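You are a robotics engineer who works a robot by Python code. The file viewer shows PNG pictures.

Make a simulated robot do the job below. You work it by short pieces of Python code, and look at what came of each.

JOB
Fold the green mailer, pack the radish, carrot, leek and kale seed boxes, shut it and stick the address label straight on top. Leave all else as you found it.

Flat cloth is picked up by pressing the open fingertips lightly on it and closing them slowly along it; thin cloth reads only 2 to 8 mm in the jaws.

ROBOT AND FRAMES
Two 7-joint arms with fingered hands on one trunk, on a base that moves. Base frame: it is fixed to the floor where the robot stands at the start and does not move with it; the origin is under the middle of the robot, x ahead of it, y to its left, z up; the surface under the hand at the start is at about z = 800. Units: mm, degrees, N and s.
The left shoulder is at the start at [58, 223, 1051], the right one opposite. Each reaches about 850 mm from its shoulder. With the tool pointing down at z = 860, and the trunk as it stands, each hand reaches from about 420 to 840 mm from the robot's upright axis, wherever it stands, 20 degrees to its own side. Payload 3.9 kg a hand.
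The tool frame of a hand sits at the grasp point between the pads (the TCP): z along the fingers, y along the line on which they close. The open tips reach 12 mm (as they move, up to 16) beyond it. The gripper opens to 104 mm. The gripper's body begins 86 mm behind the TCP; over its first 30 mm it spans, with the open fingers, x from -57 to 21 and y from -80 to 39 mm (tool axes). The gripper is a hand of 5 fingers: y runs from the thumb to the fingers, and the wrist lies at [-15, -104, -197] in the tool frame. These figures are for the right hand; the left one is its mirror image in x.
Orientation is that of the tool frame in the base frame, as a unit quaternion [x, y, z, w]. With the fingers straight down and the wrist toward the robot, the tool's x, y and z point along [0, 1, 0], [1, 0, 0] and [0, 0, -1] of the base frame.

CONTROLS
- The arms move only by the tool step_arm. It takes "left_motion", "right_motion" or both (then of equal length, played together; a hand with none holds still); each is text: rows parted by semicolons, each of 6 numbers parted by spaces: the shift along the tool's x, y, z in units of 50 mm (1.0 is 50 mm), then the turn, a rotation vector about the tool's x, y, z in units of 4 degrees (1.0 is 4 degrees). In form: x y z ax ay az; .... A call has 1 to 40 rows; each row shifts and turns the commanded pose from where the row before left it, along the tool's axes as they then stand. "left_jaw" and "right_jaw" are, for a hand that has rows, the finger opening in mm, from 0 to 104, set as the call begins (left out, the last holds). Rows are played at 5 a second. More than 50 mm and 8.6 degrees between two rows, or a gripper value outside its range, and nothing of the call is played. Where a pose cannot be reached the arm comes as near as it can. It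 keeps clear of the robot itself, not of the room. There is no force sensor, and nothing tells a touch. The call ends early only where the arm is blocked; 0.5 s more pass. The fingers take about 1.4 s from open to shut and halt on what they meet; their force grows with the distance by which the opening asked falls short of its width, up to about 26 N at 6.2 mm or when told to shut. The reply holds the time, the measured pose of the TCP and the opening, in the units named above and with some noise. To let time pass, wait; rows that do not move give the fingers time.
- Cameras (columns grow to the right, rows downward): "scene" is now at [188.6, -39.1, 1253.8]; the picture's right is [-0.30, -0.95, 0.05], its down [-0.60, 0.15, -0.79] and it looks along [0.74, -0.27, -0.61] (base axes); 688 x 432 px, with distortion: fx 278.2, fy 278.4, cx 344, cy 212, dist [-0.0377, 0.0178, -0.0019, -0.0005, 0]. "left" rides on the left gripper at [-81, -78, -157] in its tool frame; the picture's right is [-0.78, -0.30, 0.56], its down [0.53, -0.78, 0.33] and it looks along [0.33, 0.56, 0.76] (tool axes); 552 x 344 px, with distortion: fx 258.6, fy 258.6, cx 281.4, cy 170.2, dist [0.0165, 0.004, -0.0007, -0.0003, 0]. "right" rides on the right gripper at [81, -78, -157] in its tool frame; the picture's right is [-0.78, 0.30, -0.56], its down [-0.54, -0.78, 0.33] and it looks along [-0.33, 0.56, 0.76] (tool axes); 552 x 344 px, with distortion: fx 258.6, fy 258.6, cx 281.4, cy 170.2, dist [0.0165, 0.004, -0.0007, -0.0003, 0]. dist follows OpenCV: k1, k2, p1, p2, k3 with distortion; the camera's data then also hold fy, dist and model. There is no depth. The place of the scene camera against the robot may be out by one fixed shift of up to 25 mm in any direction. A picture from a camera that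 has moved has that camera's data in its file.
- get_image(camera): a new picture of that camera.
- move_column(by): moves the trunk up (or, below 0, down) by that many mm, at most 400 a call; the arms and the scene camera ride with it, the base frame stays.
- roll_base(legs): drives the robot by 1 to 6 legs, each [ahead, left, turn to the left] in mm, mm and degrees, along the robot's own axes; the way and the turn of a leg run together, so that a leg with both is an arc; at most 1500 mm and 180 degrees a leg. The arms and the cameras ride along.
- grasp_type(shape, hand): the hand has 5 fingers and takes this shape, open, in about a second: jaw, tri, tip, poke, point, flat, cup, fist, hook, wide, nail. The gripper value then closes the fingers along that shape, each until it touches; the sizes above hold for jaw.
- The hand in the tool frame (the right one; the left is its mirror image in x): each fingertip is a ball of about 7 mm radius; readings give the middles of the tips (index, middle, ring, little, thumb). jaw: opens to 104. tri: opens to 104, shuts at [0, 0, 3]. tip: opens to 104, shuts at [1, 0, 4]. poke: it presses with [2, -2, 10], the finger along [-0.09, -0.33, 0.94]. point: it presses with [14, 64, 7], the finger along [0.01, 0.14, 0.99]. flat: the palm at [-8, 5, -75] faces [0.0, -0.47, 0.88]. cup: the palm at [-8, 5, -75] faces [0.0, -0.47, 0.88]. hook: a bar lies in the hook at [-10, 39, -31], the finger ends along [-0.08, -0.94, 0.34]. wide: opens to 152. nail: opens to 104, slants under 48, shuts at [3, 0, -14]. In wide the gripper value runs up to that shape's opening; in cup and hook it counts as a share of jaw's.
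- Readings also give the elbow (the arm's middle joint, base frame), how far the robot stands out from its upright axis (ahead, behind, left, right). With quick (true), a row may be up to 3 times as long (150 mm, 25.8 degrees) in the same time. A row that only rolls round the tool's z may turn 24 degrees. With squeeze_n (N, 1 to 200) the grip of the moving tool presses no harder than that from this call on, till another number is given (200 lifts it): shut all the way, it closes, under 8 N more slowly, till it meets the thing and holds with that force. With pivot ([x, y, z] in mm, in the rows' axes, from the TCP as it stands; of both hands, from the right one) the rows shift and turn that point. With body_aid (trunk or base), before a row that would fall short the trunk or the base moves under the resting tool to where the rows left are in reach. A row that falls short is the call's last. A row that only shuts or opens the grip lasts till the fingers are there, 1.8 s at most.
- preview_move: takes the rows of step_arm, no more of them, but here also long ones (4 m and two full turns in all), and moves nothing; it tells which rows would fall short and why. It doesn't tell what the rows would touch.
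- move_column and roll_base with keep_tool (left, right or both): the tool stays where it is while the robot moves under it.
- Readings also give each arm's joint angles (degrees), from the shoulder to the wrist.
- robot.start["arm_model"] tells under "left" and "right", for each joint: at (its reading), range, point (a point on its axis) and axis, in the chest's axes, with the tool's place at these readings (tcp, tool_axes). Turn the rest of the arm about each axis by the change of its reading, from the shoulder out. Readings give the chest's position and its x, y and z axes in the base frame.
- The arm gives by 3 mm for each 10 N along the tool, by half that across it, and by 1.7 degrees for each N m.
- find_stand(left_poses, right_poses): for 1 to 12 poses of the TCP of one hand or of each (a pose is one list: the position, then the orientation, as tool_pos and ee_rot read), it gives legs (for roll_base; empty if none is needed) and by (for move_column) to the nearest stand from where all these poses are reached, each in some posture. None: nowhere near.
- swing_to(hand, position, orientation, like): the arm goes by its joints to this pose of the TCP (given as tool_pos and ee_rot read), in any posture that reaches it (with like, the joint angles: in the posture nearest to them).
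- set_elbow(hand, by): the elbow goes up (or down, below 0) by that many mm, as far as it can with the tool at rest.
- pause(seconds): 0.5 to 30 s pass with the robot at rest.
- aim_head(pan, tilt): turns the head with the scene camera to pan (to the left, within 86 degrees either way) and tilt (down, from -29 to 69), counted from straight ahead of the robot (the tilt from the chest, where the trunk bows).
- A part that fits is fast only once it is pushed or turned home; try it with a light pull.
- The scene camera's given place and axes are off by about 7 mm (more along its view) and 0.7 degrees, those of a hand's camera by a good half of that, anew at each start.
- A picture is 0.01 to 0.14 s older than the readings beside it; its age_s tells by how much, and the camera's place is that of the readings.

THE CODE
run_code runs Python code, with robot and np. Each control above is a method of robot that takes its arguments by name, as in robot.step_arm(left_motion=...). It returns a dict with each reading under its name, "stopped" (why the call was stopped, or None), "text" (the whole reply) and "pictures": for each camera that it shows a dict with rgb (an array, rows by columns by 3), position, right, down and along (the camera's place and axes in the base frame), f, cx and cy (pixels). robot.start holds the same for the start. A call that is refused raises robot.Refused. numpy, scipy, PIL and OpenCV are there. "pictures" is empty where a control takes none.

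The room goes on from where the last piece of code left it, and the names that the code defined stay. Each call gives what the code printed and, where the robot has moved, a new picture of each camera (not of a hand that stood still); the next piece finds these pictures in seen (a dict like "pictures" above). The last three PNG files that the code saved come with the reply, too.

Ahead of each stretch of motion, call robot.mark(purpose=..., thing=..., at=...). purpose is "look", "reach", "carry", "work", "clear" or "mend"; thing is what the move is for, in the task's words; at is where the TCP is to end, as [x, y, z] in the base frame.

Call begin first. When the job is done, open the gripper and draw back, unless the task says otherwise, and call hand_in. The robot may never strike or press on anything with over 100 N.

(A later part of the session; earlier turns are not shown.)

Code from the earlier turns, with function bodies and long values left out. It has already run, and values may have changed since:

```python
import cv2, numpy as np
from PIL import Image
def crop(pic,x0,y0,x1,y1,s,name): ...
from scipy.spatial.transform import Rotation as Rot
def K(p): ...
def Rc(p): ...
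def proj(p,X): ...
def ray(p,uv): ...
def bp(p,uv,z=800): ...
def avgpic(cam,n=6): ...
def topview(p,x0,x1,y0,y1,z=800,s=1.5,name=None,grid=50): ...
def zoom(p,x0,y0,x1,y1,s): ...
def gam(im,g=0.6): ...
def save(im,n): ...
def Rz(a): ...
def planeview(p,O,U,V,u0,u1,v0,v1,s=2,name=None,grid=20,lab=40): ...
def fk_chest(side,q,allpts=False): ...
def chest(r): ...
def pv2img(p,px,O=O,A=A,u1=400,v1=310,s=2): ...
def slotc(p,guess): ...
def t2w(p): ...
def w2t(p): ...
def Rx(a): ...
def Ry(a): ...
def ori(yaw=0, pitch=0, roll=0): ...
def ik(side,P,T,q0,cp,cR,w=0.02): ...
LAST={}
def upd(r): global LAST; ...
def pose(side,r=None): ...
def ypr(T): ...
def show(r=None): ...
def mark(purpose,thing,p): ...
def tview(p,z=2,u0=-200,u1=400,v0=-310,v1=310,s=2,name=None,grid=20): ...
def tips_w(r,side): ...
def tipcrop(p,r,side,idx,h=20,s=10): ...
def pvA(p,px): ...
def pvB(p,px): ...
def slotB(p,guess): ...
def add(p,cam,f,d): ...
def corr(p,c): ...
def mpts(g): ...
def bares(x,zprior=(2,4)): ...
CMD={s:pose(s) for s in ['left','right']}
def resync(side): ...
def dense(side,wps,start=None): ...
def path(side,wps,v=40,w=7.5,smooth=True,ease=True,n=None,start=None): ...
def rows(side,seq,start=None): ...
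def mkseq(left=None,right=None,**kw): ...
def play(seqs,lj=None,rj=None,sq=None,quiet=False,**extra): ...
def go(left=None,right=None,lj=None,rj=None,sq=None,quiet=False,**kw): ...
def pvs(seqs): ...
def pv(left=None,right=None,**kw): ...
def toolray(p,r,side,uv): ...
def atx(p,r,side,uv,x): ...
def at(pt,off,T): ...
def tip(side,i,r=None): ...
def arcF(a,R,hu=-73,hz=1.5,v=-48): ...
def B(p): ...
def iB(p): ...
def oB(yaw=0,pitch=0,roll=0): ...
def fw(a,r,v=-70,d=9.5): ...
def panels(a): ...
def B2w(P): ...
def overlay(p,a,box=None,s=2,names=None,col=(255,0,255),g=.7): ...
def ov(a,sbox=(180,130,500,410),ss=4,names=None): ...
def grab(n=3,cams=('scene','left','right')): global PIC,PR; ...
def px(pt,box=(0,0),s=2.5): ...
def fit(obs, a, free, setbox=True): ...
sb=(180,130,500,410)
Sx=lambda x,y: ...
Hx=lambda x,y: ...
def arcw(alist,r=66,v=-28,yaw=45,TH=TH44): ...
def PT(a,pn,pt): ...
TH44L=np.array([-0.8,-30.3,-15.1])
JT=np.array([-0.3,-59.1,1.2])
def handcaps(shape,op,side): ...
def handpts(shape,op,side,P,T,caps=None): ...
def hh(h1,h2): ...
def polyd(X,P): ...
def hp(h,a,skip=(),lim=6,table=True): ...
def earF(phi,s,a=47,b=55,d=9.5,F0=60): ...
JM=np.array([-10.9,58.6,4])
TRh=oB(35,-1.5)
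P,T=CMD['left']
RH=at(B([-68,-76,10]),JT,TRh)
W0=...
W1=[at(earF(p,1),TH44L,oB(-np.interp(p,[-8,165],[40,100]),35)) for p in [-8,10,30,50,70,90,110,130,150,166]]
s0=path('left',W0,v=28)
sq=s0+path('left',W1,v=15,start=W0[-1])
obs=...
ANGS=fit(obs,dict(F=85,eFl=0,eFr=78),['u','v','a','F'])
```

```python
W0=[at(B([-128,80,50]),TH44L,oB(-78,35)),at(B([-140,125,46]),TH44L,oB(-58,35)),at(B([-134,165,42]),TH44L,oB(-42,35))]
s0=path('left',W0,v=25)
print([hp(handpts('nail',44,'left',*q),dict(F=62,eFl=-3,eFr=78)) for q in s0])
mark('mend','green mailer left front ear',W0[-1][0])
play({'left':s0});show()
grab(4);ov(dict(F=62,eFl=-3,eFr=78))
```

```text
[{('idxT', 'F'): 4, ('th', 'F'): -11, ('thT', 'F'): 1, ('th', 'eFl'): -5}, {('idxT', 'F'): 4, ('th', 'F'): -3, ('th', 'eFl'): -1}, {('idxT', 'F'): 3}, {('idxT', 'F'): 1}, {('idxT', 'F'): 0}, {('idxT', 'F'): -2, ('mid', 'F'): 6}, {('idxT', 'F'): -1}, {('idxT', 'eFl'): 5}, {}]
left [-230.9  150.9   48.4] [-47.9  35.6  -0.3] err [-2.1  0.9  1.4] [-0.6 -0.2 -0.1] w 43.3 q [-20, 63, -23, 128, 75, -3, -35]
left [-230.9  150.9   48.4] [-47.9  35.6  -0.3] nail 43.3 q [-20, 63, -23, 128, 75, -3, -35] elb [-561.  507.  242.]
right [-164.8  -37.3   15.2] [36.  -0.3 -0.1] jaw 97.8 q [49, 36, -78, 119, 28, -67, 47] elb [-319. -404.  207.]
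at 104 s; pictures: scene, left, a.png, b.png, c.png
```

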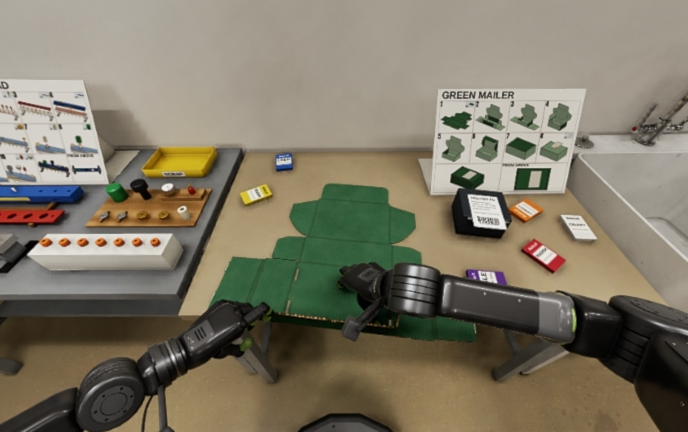

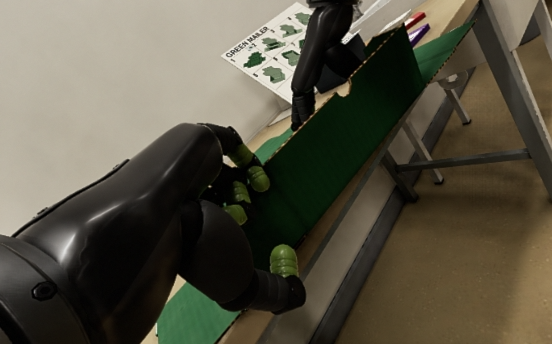

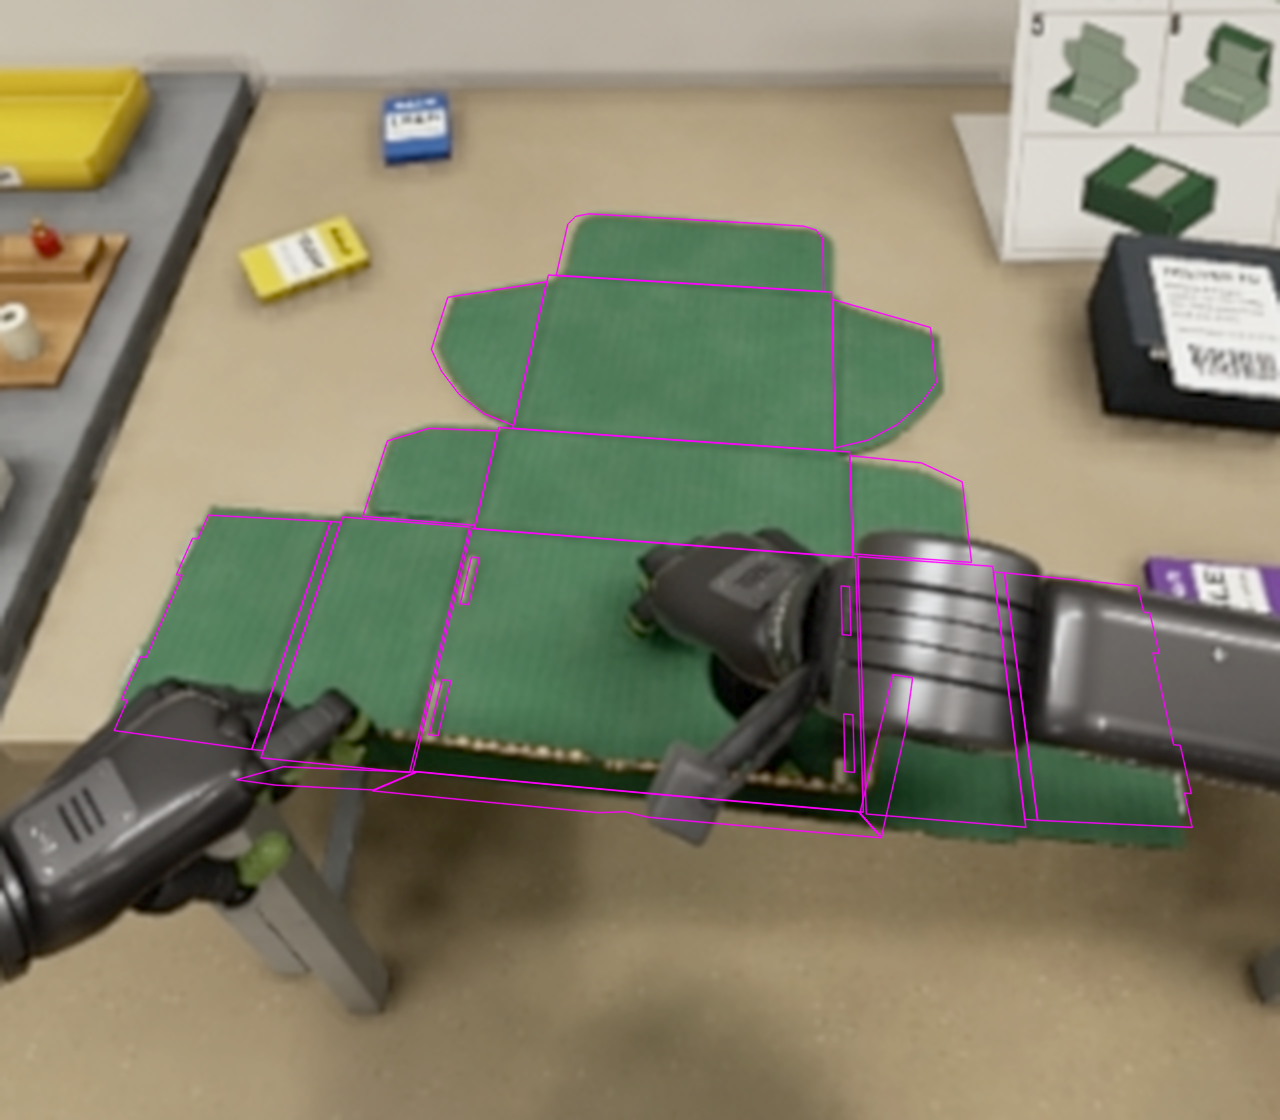

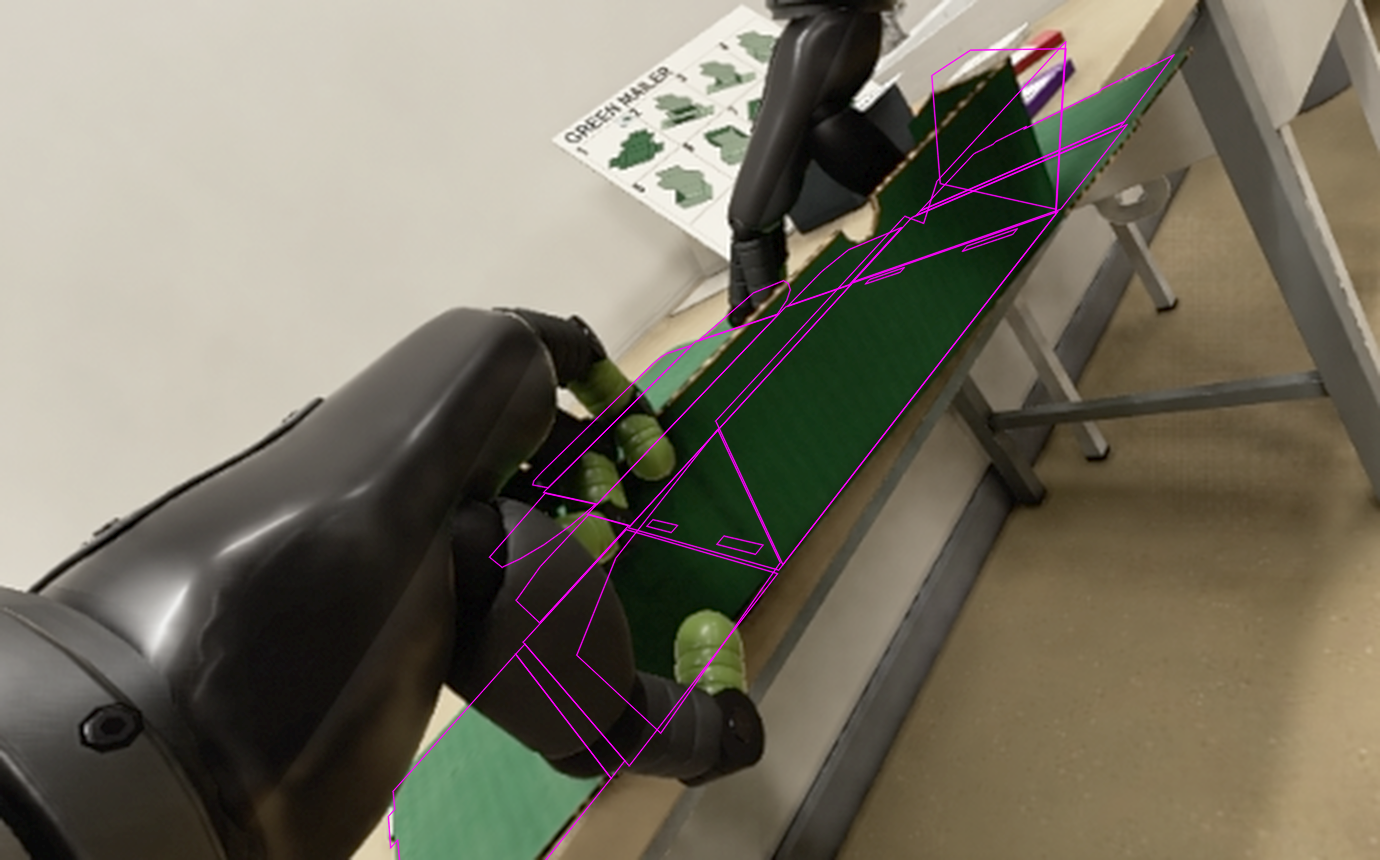

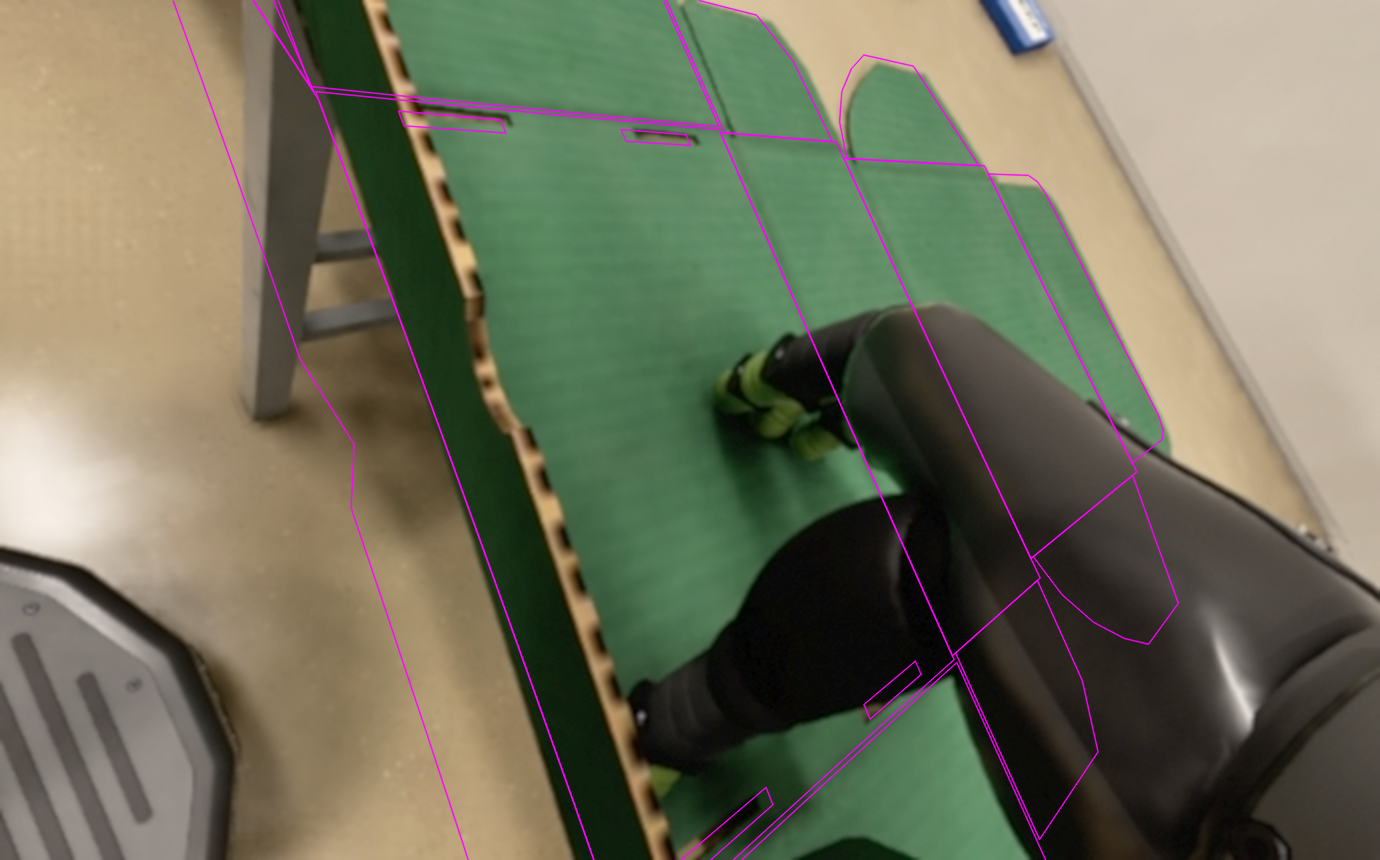

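```python
save(overlay(PIC['left'],None,(200,150,350,344),6,g=.4),'z.png')
go([at(B([-134,172,64]),TH44L,oB(-42,35))],None,v=12)
grab(4)
save(np.hstack([overlay(PIC['left'],None,(150,120,380,344),4,g=.45),cv2.resize(np.array(Image.open('z.png')),(693,896))]),'a.png')
save(overlay(PIC['scene'],dict(F=62,eFl=-3,eFr=78),sb,4),'b.png');save(overlay(PIC['right'],dict(F=62,eFl=-3,eFr=78),None,2.5),'c.png')
```

```text
left [-226.8  158.3   70. ] [-47.9  35.6  -0.3] err [1.2 1.4 1. ] [-0.6 -0.2 -0.1] w 44.1 q [-24, 64, -16, 131, 74, -6, -32]
at 106 s; pictures: scene, left, a.png, b.png, c.png
```

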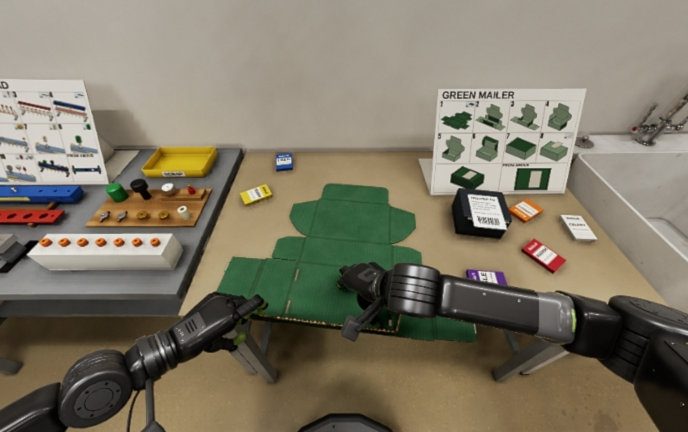

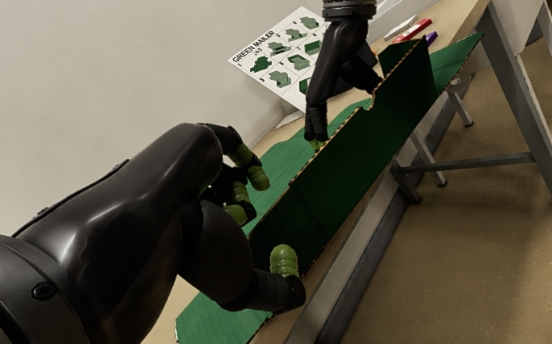

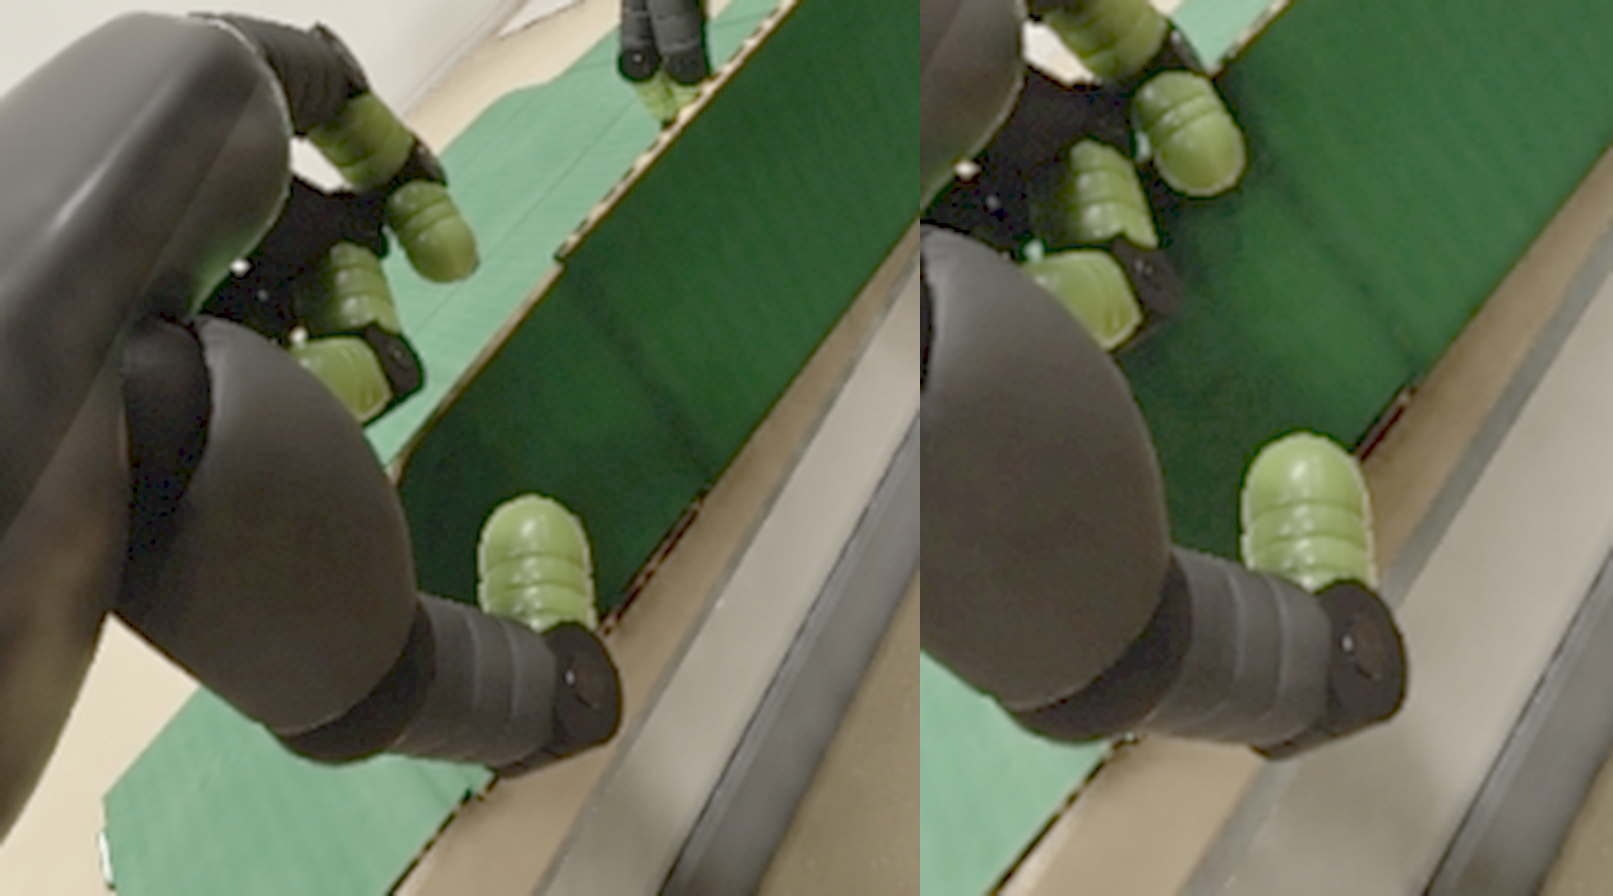

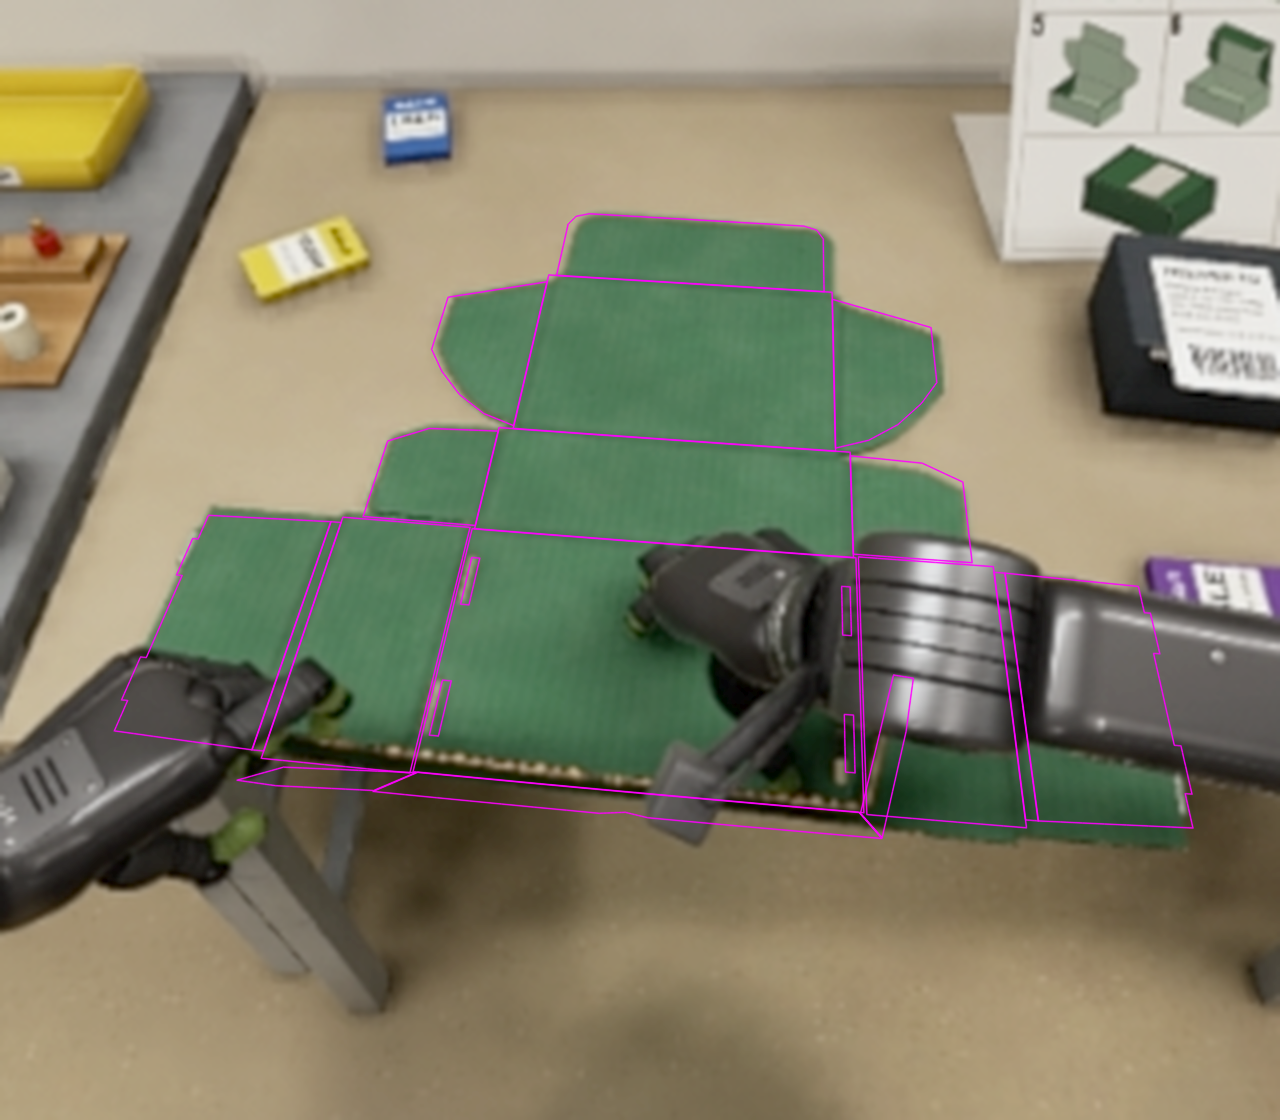

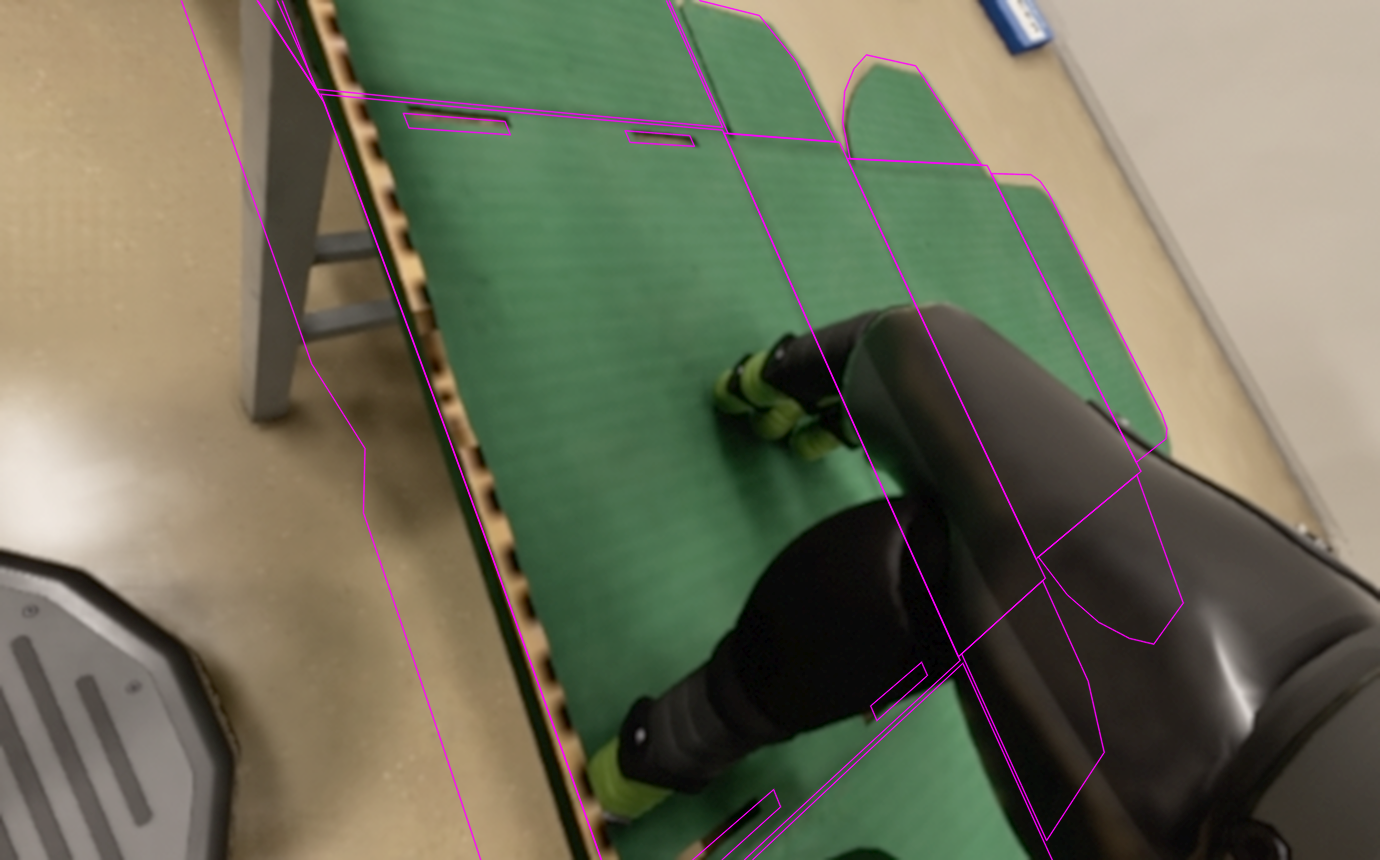

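```python
obs=[('scene','Il',(70.6,285.5),Sx(211,507)),('scene','Ir',(-70.6,-285.5),Sx(1184,847)),('scene','fr',(276,-178),Sx(939,335)),('right','base',(40,111.5),Hx(667,136)),('right','base',(-40,111.5),Hx(459,117)),
('scene','F',(-157,-115.4),Sx(865,808)),('right','F',(-157,-11),Hx(452,400)),('left','F',(-157,115.4),px((562,258),(150,120),4)),('left','eFl',(-152,163),px((405,457),(150,120),4)),('left','F',(-157,-115.4),px((424,38),s=1))]
ANGS=fit(obs,dict(F=72,eFl=0,eFr=78),['u','v','a','F','eFl'])
print([iB(tip('right',i)).round(1) for i in (0,1,2,4)],iB(tip('left',4)))
TLe=oB(-42,35)
W=[at(earF(0,1,a=46,b=60,d=18,F0=71),TH44L,TLe),at(earF(2,1,a=46,b=60,F0=71),TH44L,TLe),at(earF(18,1,a=46,b=60,F0=71),TH44L,oB(-46,35))]
print([iB(w[0]+w[1]@TH44L).round() for w in W],[hp(handpts('nail',44,'left',*w),dict(F=72,eFl=e,eFr=78)) for w,e in zip(W,(0,2,18))])
```

```text
{'u': -136.1, 'v': 1.1, 'a': -8.0, 'F': 73.2, 'eFl': -1.7} res [-0.2 -1.1 -0.4  0.4 -0.2 -0.  -1.4 -1.7  1.2 -3.5 -0.3  0.4  0.2  7.6 -2.5  0.  -0.3  0.4 -0.  -3.3]
[array([14.1,  4.5, 11.7]), array([27.3, -6.3, 11.2]), array([ 37.4, -19.3,  13.9]), array([-67.6, -82.5,  14.4])] [-137.50851717  164.11773811   64.41687223]
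[array([-108.,  176.,   39.]), array([-98., 176.,  43.]), array([-82., 176.,  48.])] [{('mid', 'eFl'): 5}, {('thT', 'eFl'): 1}, {('thT', 'eFl'): 0}]
at 106 s; pictures: none, as the robot has not moved
```

```python
P,T=CMD['right'];T2=T@Rx(0).T;T2=ori(35.8,0.6);Rw=[at(P+T@JM+[0,0,-1.2],JM,T2)]
mark('work','green mailer left front ear',W[-1][0])
go([W[0]],Rw,v=12)
go(W[1:],None,v=7)
print([iB(tip('right',i)).round(1) for i in (0,1,2,4)],iB(tip('left',4)),LAST['left_fingertips'][4])
grab(3);ov(dict(F=73,eFl=17,eFr=78))
```

```text
left [-196.4  166.5   48.3] [-50.1  35.8   0.2] err [0.6 1.2 4.2] [-0.5 -0.6 -0. ] w 44.1 q [14, 74, -58, 122, 64, 8, -14]
right [-166.2  -37.1   11.6] [35.9  1.9 -0.1] err [ 1.4 -0.2  5.3] [ 0.7 -1.1  0.1] w 97.4 q [48, 36, -78, 119, 24, -65, 48]
left [-172.3  158.9   54.6] [-53.8  35.5  -0.2] err [-0.2 -1.2  1.4] [-0.4 -0.2  0.1] w 44.3 q [38, 74, -80, 118, 47, 10, 8]
[array([15.4,  2.5, 11.9]), array([27.5, -9.9, 10.6]), array([ 38.7, -21.4,  14.2]), array([-66.4, -84.4,   9.9])] [-81.27975928 174.82829923  49.08175273] [-0.5, -30.3, -14.8]
at 114 s; pictures: scene, right, left, a.png, b.png, c.png
```

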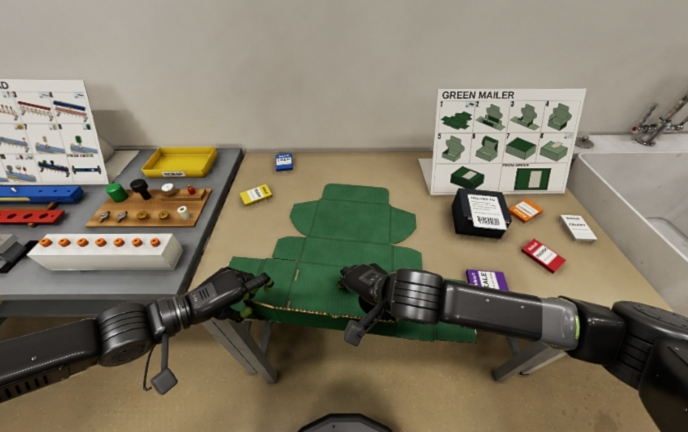

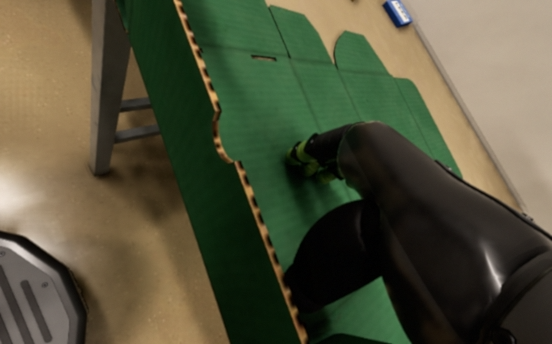

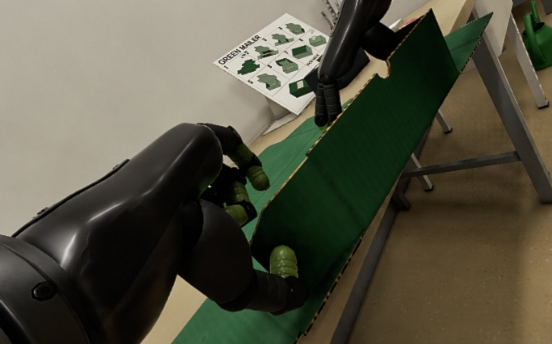

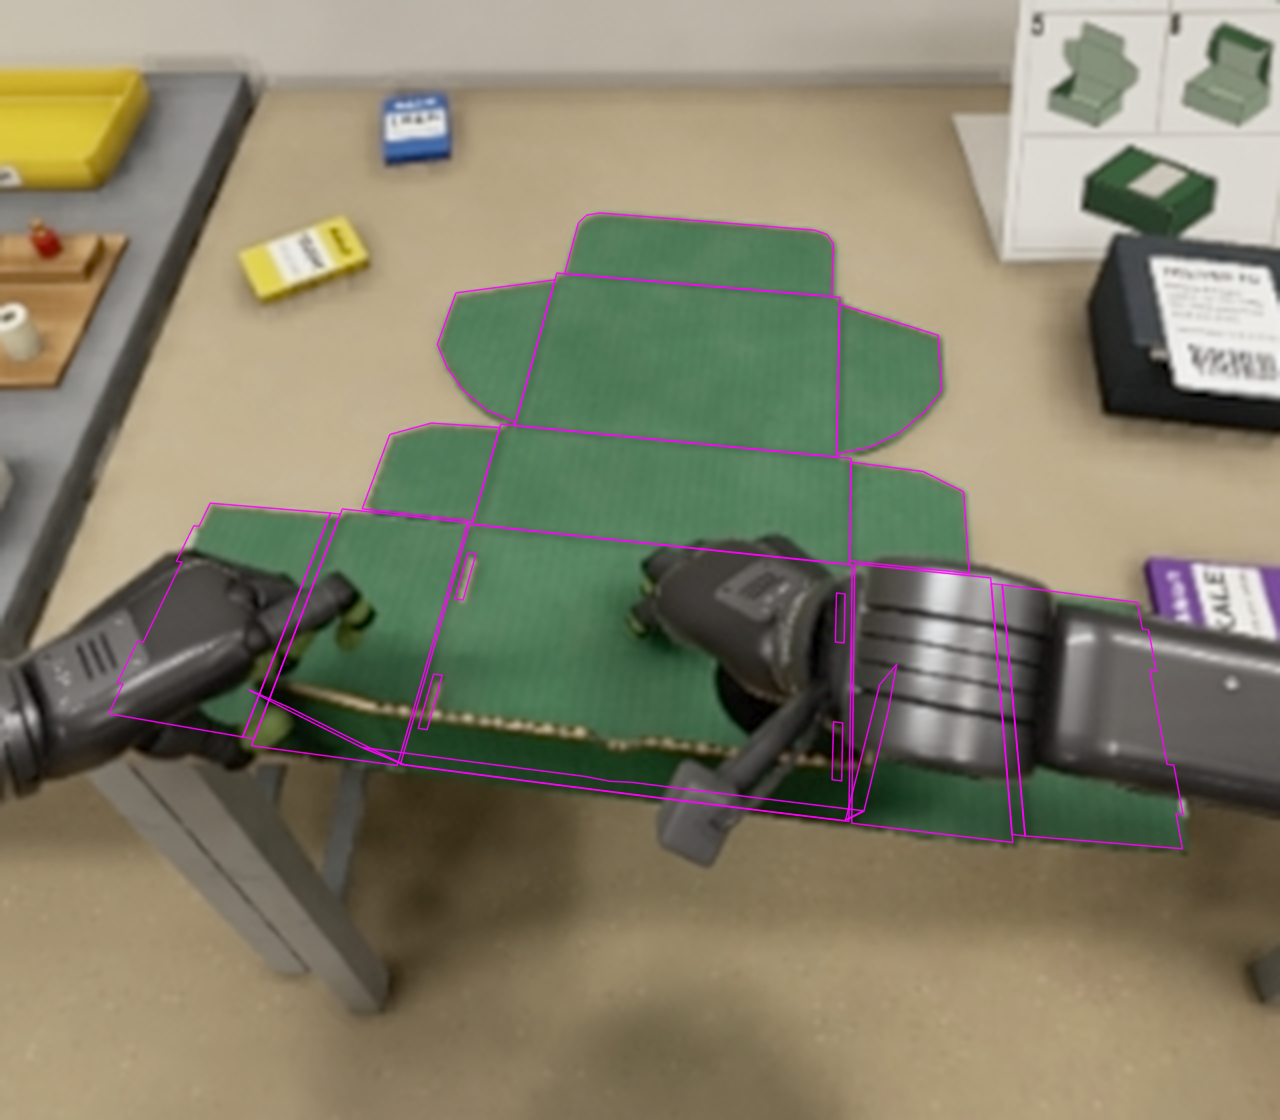

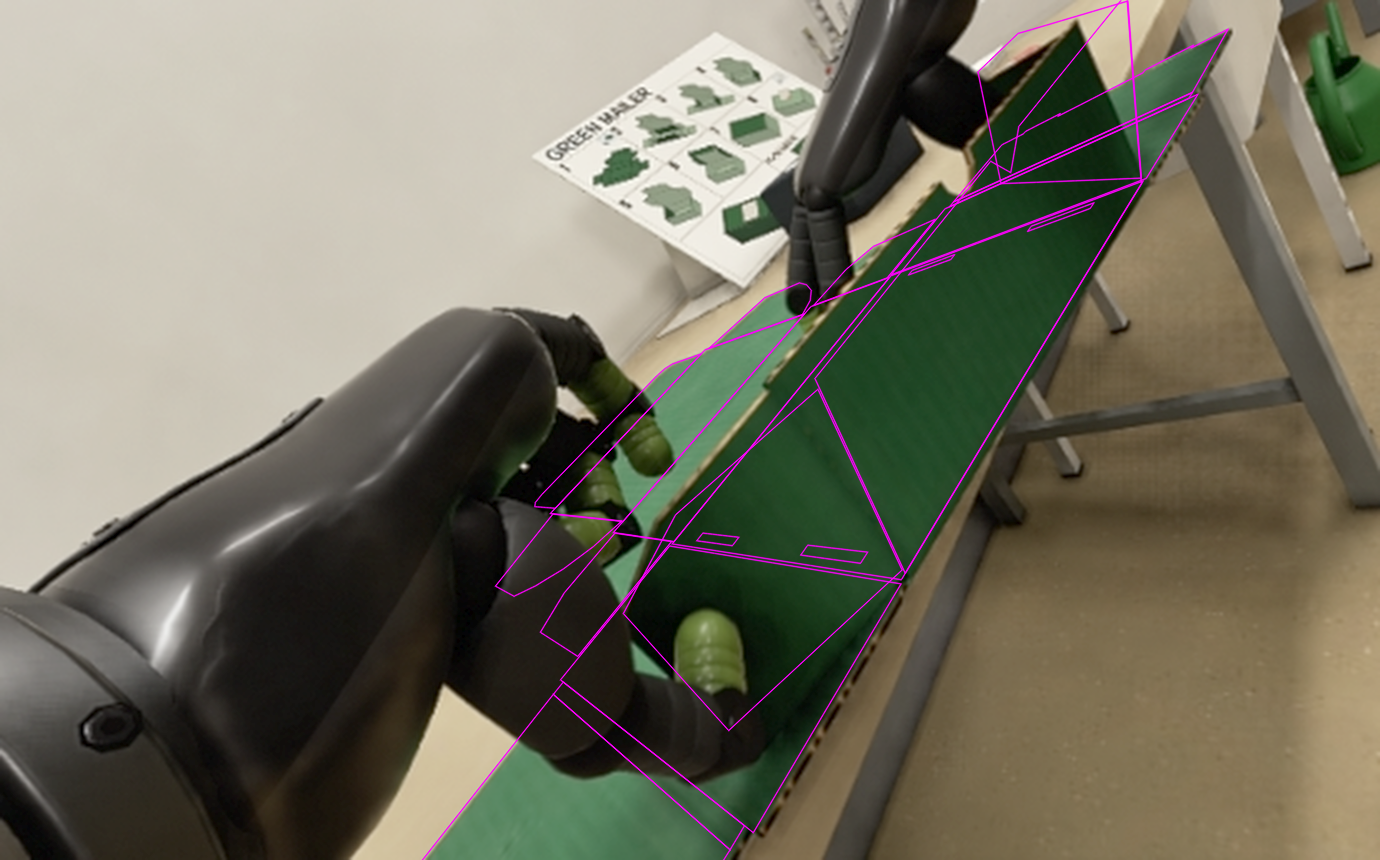

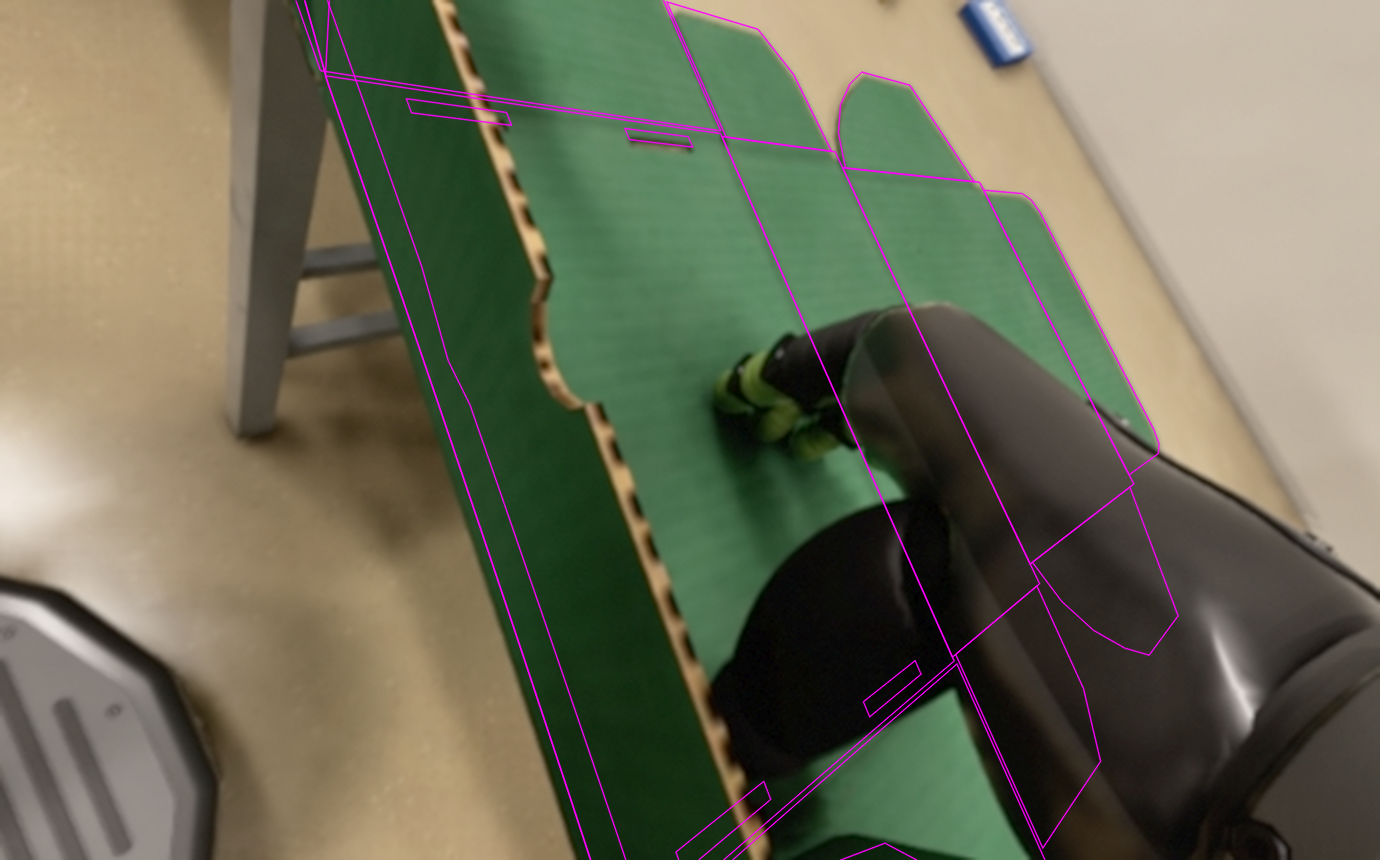

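```python
ANGS=fit([('scene','F',(-157,115.4),Sx(378,709)),('right','F',(-157,-11),Hx(592,405)),('left','F',(-157,115.4),Hx(764,384)),('left','eFl',(-152,163),Hx(657,523)),('left','F',(-157,-115.4),Hx(1077,22))],dict(F=85,eFl=7,eFr=78),['F','eFl'],False)
def earF2(phi,s,a=45,b=60,d=9.5):
    n='l' if s>0 else 'r'
    earF2.a={'F':np.interp(phi,[0,20,60,90,120,165],[86,90,88,78,68,62]),'eF'+n:phi}
    return PT(earF2.a,'eF'+n,(-76.5-a,s*(116+b),-d))
yw=lambda p:oB(-np.interp(p,[7,165],[46,100]),35)
W=[at(earF2(p,1),TH44L,yw(p)) for p in (18,30,45,60,72,82)]
hR=handpts('jaw',104,'right',*pose('right'))
for p in (18,30,45,60,82,100,120,140,165):
    w=at(earF2(p,1),TH44L,yw(p));h=handpts('nail',44,'left',*w);print(p,iB(earF2(p,1)).round(),hp(h,dict(earF2.a,eFr=78)),hh(h,hR))
go(W,None,v=11)
print(iB(tip('left',4)));grab(3);ov(dict(F=81,eFl=82,eFr=78))
```

```text
{'F': 86.2, 'eFl': 4.3} res [ -1.4  -0.5  -0.4 -11.4  -0.4  -2.1   0.2  -0.8  -0.8  -2.7]
18 [-67. 176.  47.] {('thT', 'eFl'): 0} (136, 'idx', 'idx')
30 [-55. 173.  47.] {('thT', 'eFl'): 0} (129, 'idx', 'idx')
45 [-42. 165.  47.] {('thT', 'eFl'): 0} (118, 'idx', 'idx')
60 [-31. 154.  48.] {('thT', 'eFl'): 0} (105, 'idxT', 'idx')
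82 [-26. 134.  55.] {('thT', 'eFl'): 0} (85, 'idxT', 'idx')
100 [-30. 115.  61.] {('thT', 'eFl'): 0} (67, 'idx', 'palm')
120 [-41.  94.  64.] {('thT', 'eFl'): 0} (51, 'idx', 'palm')
140 [-54.  76.  62.] {('thT', 'eFl'): 0} (45, 'idx', 'palm')
165 [-76.  61.  53.] {('thT', 'eFl'): 0} (39, 'lit', 'palm')
left [-137.2  104.2   60.7] [-79.6  34.9   0.1] err [-0.3 -0.3  0.4] [ 0.1 -0.   0.1] w 43.7 q [80, 56, -118, 100, 12, 31, 49]
[-26.22310987 132.24565543  56.68042444]
at 122 s; pictures: scene, left, a.png, b.png, c.png
```

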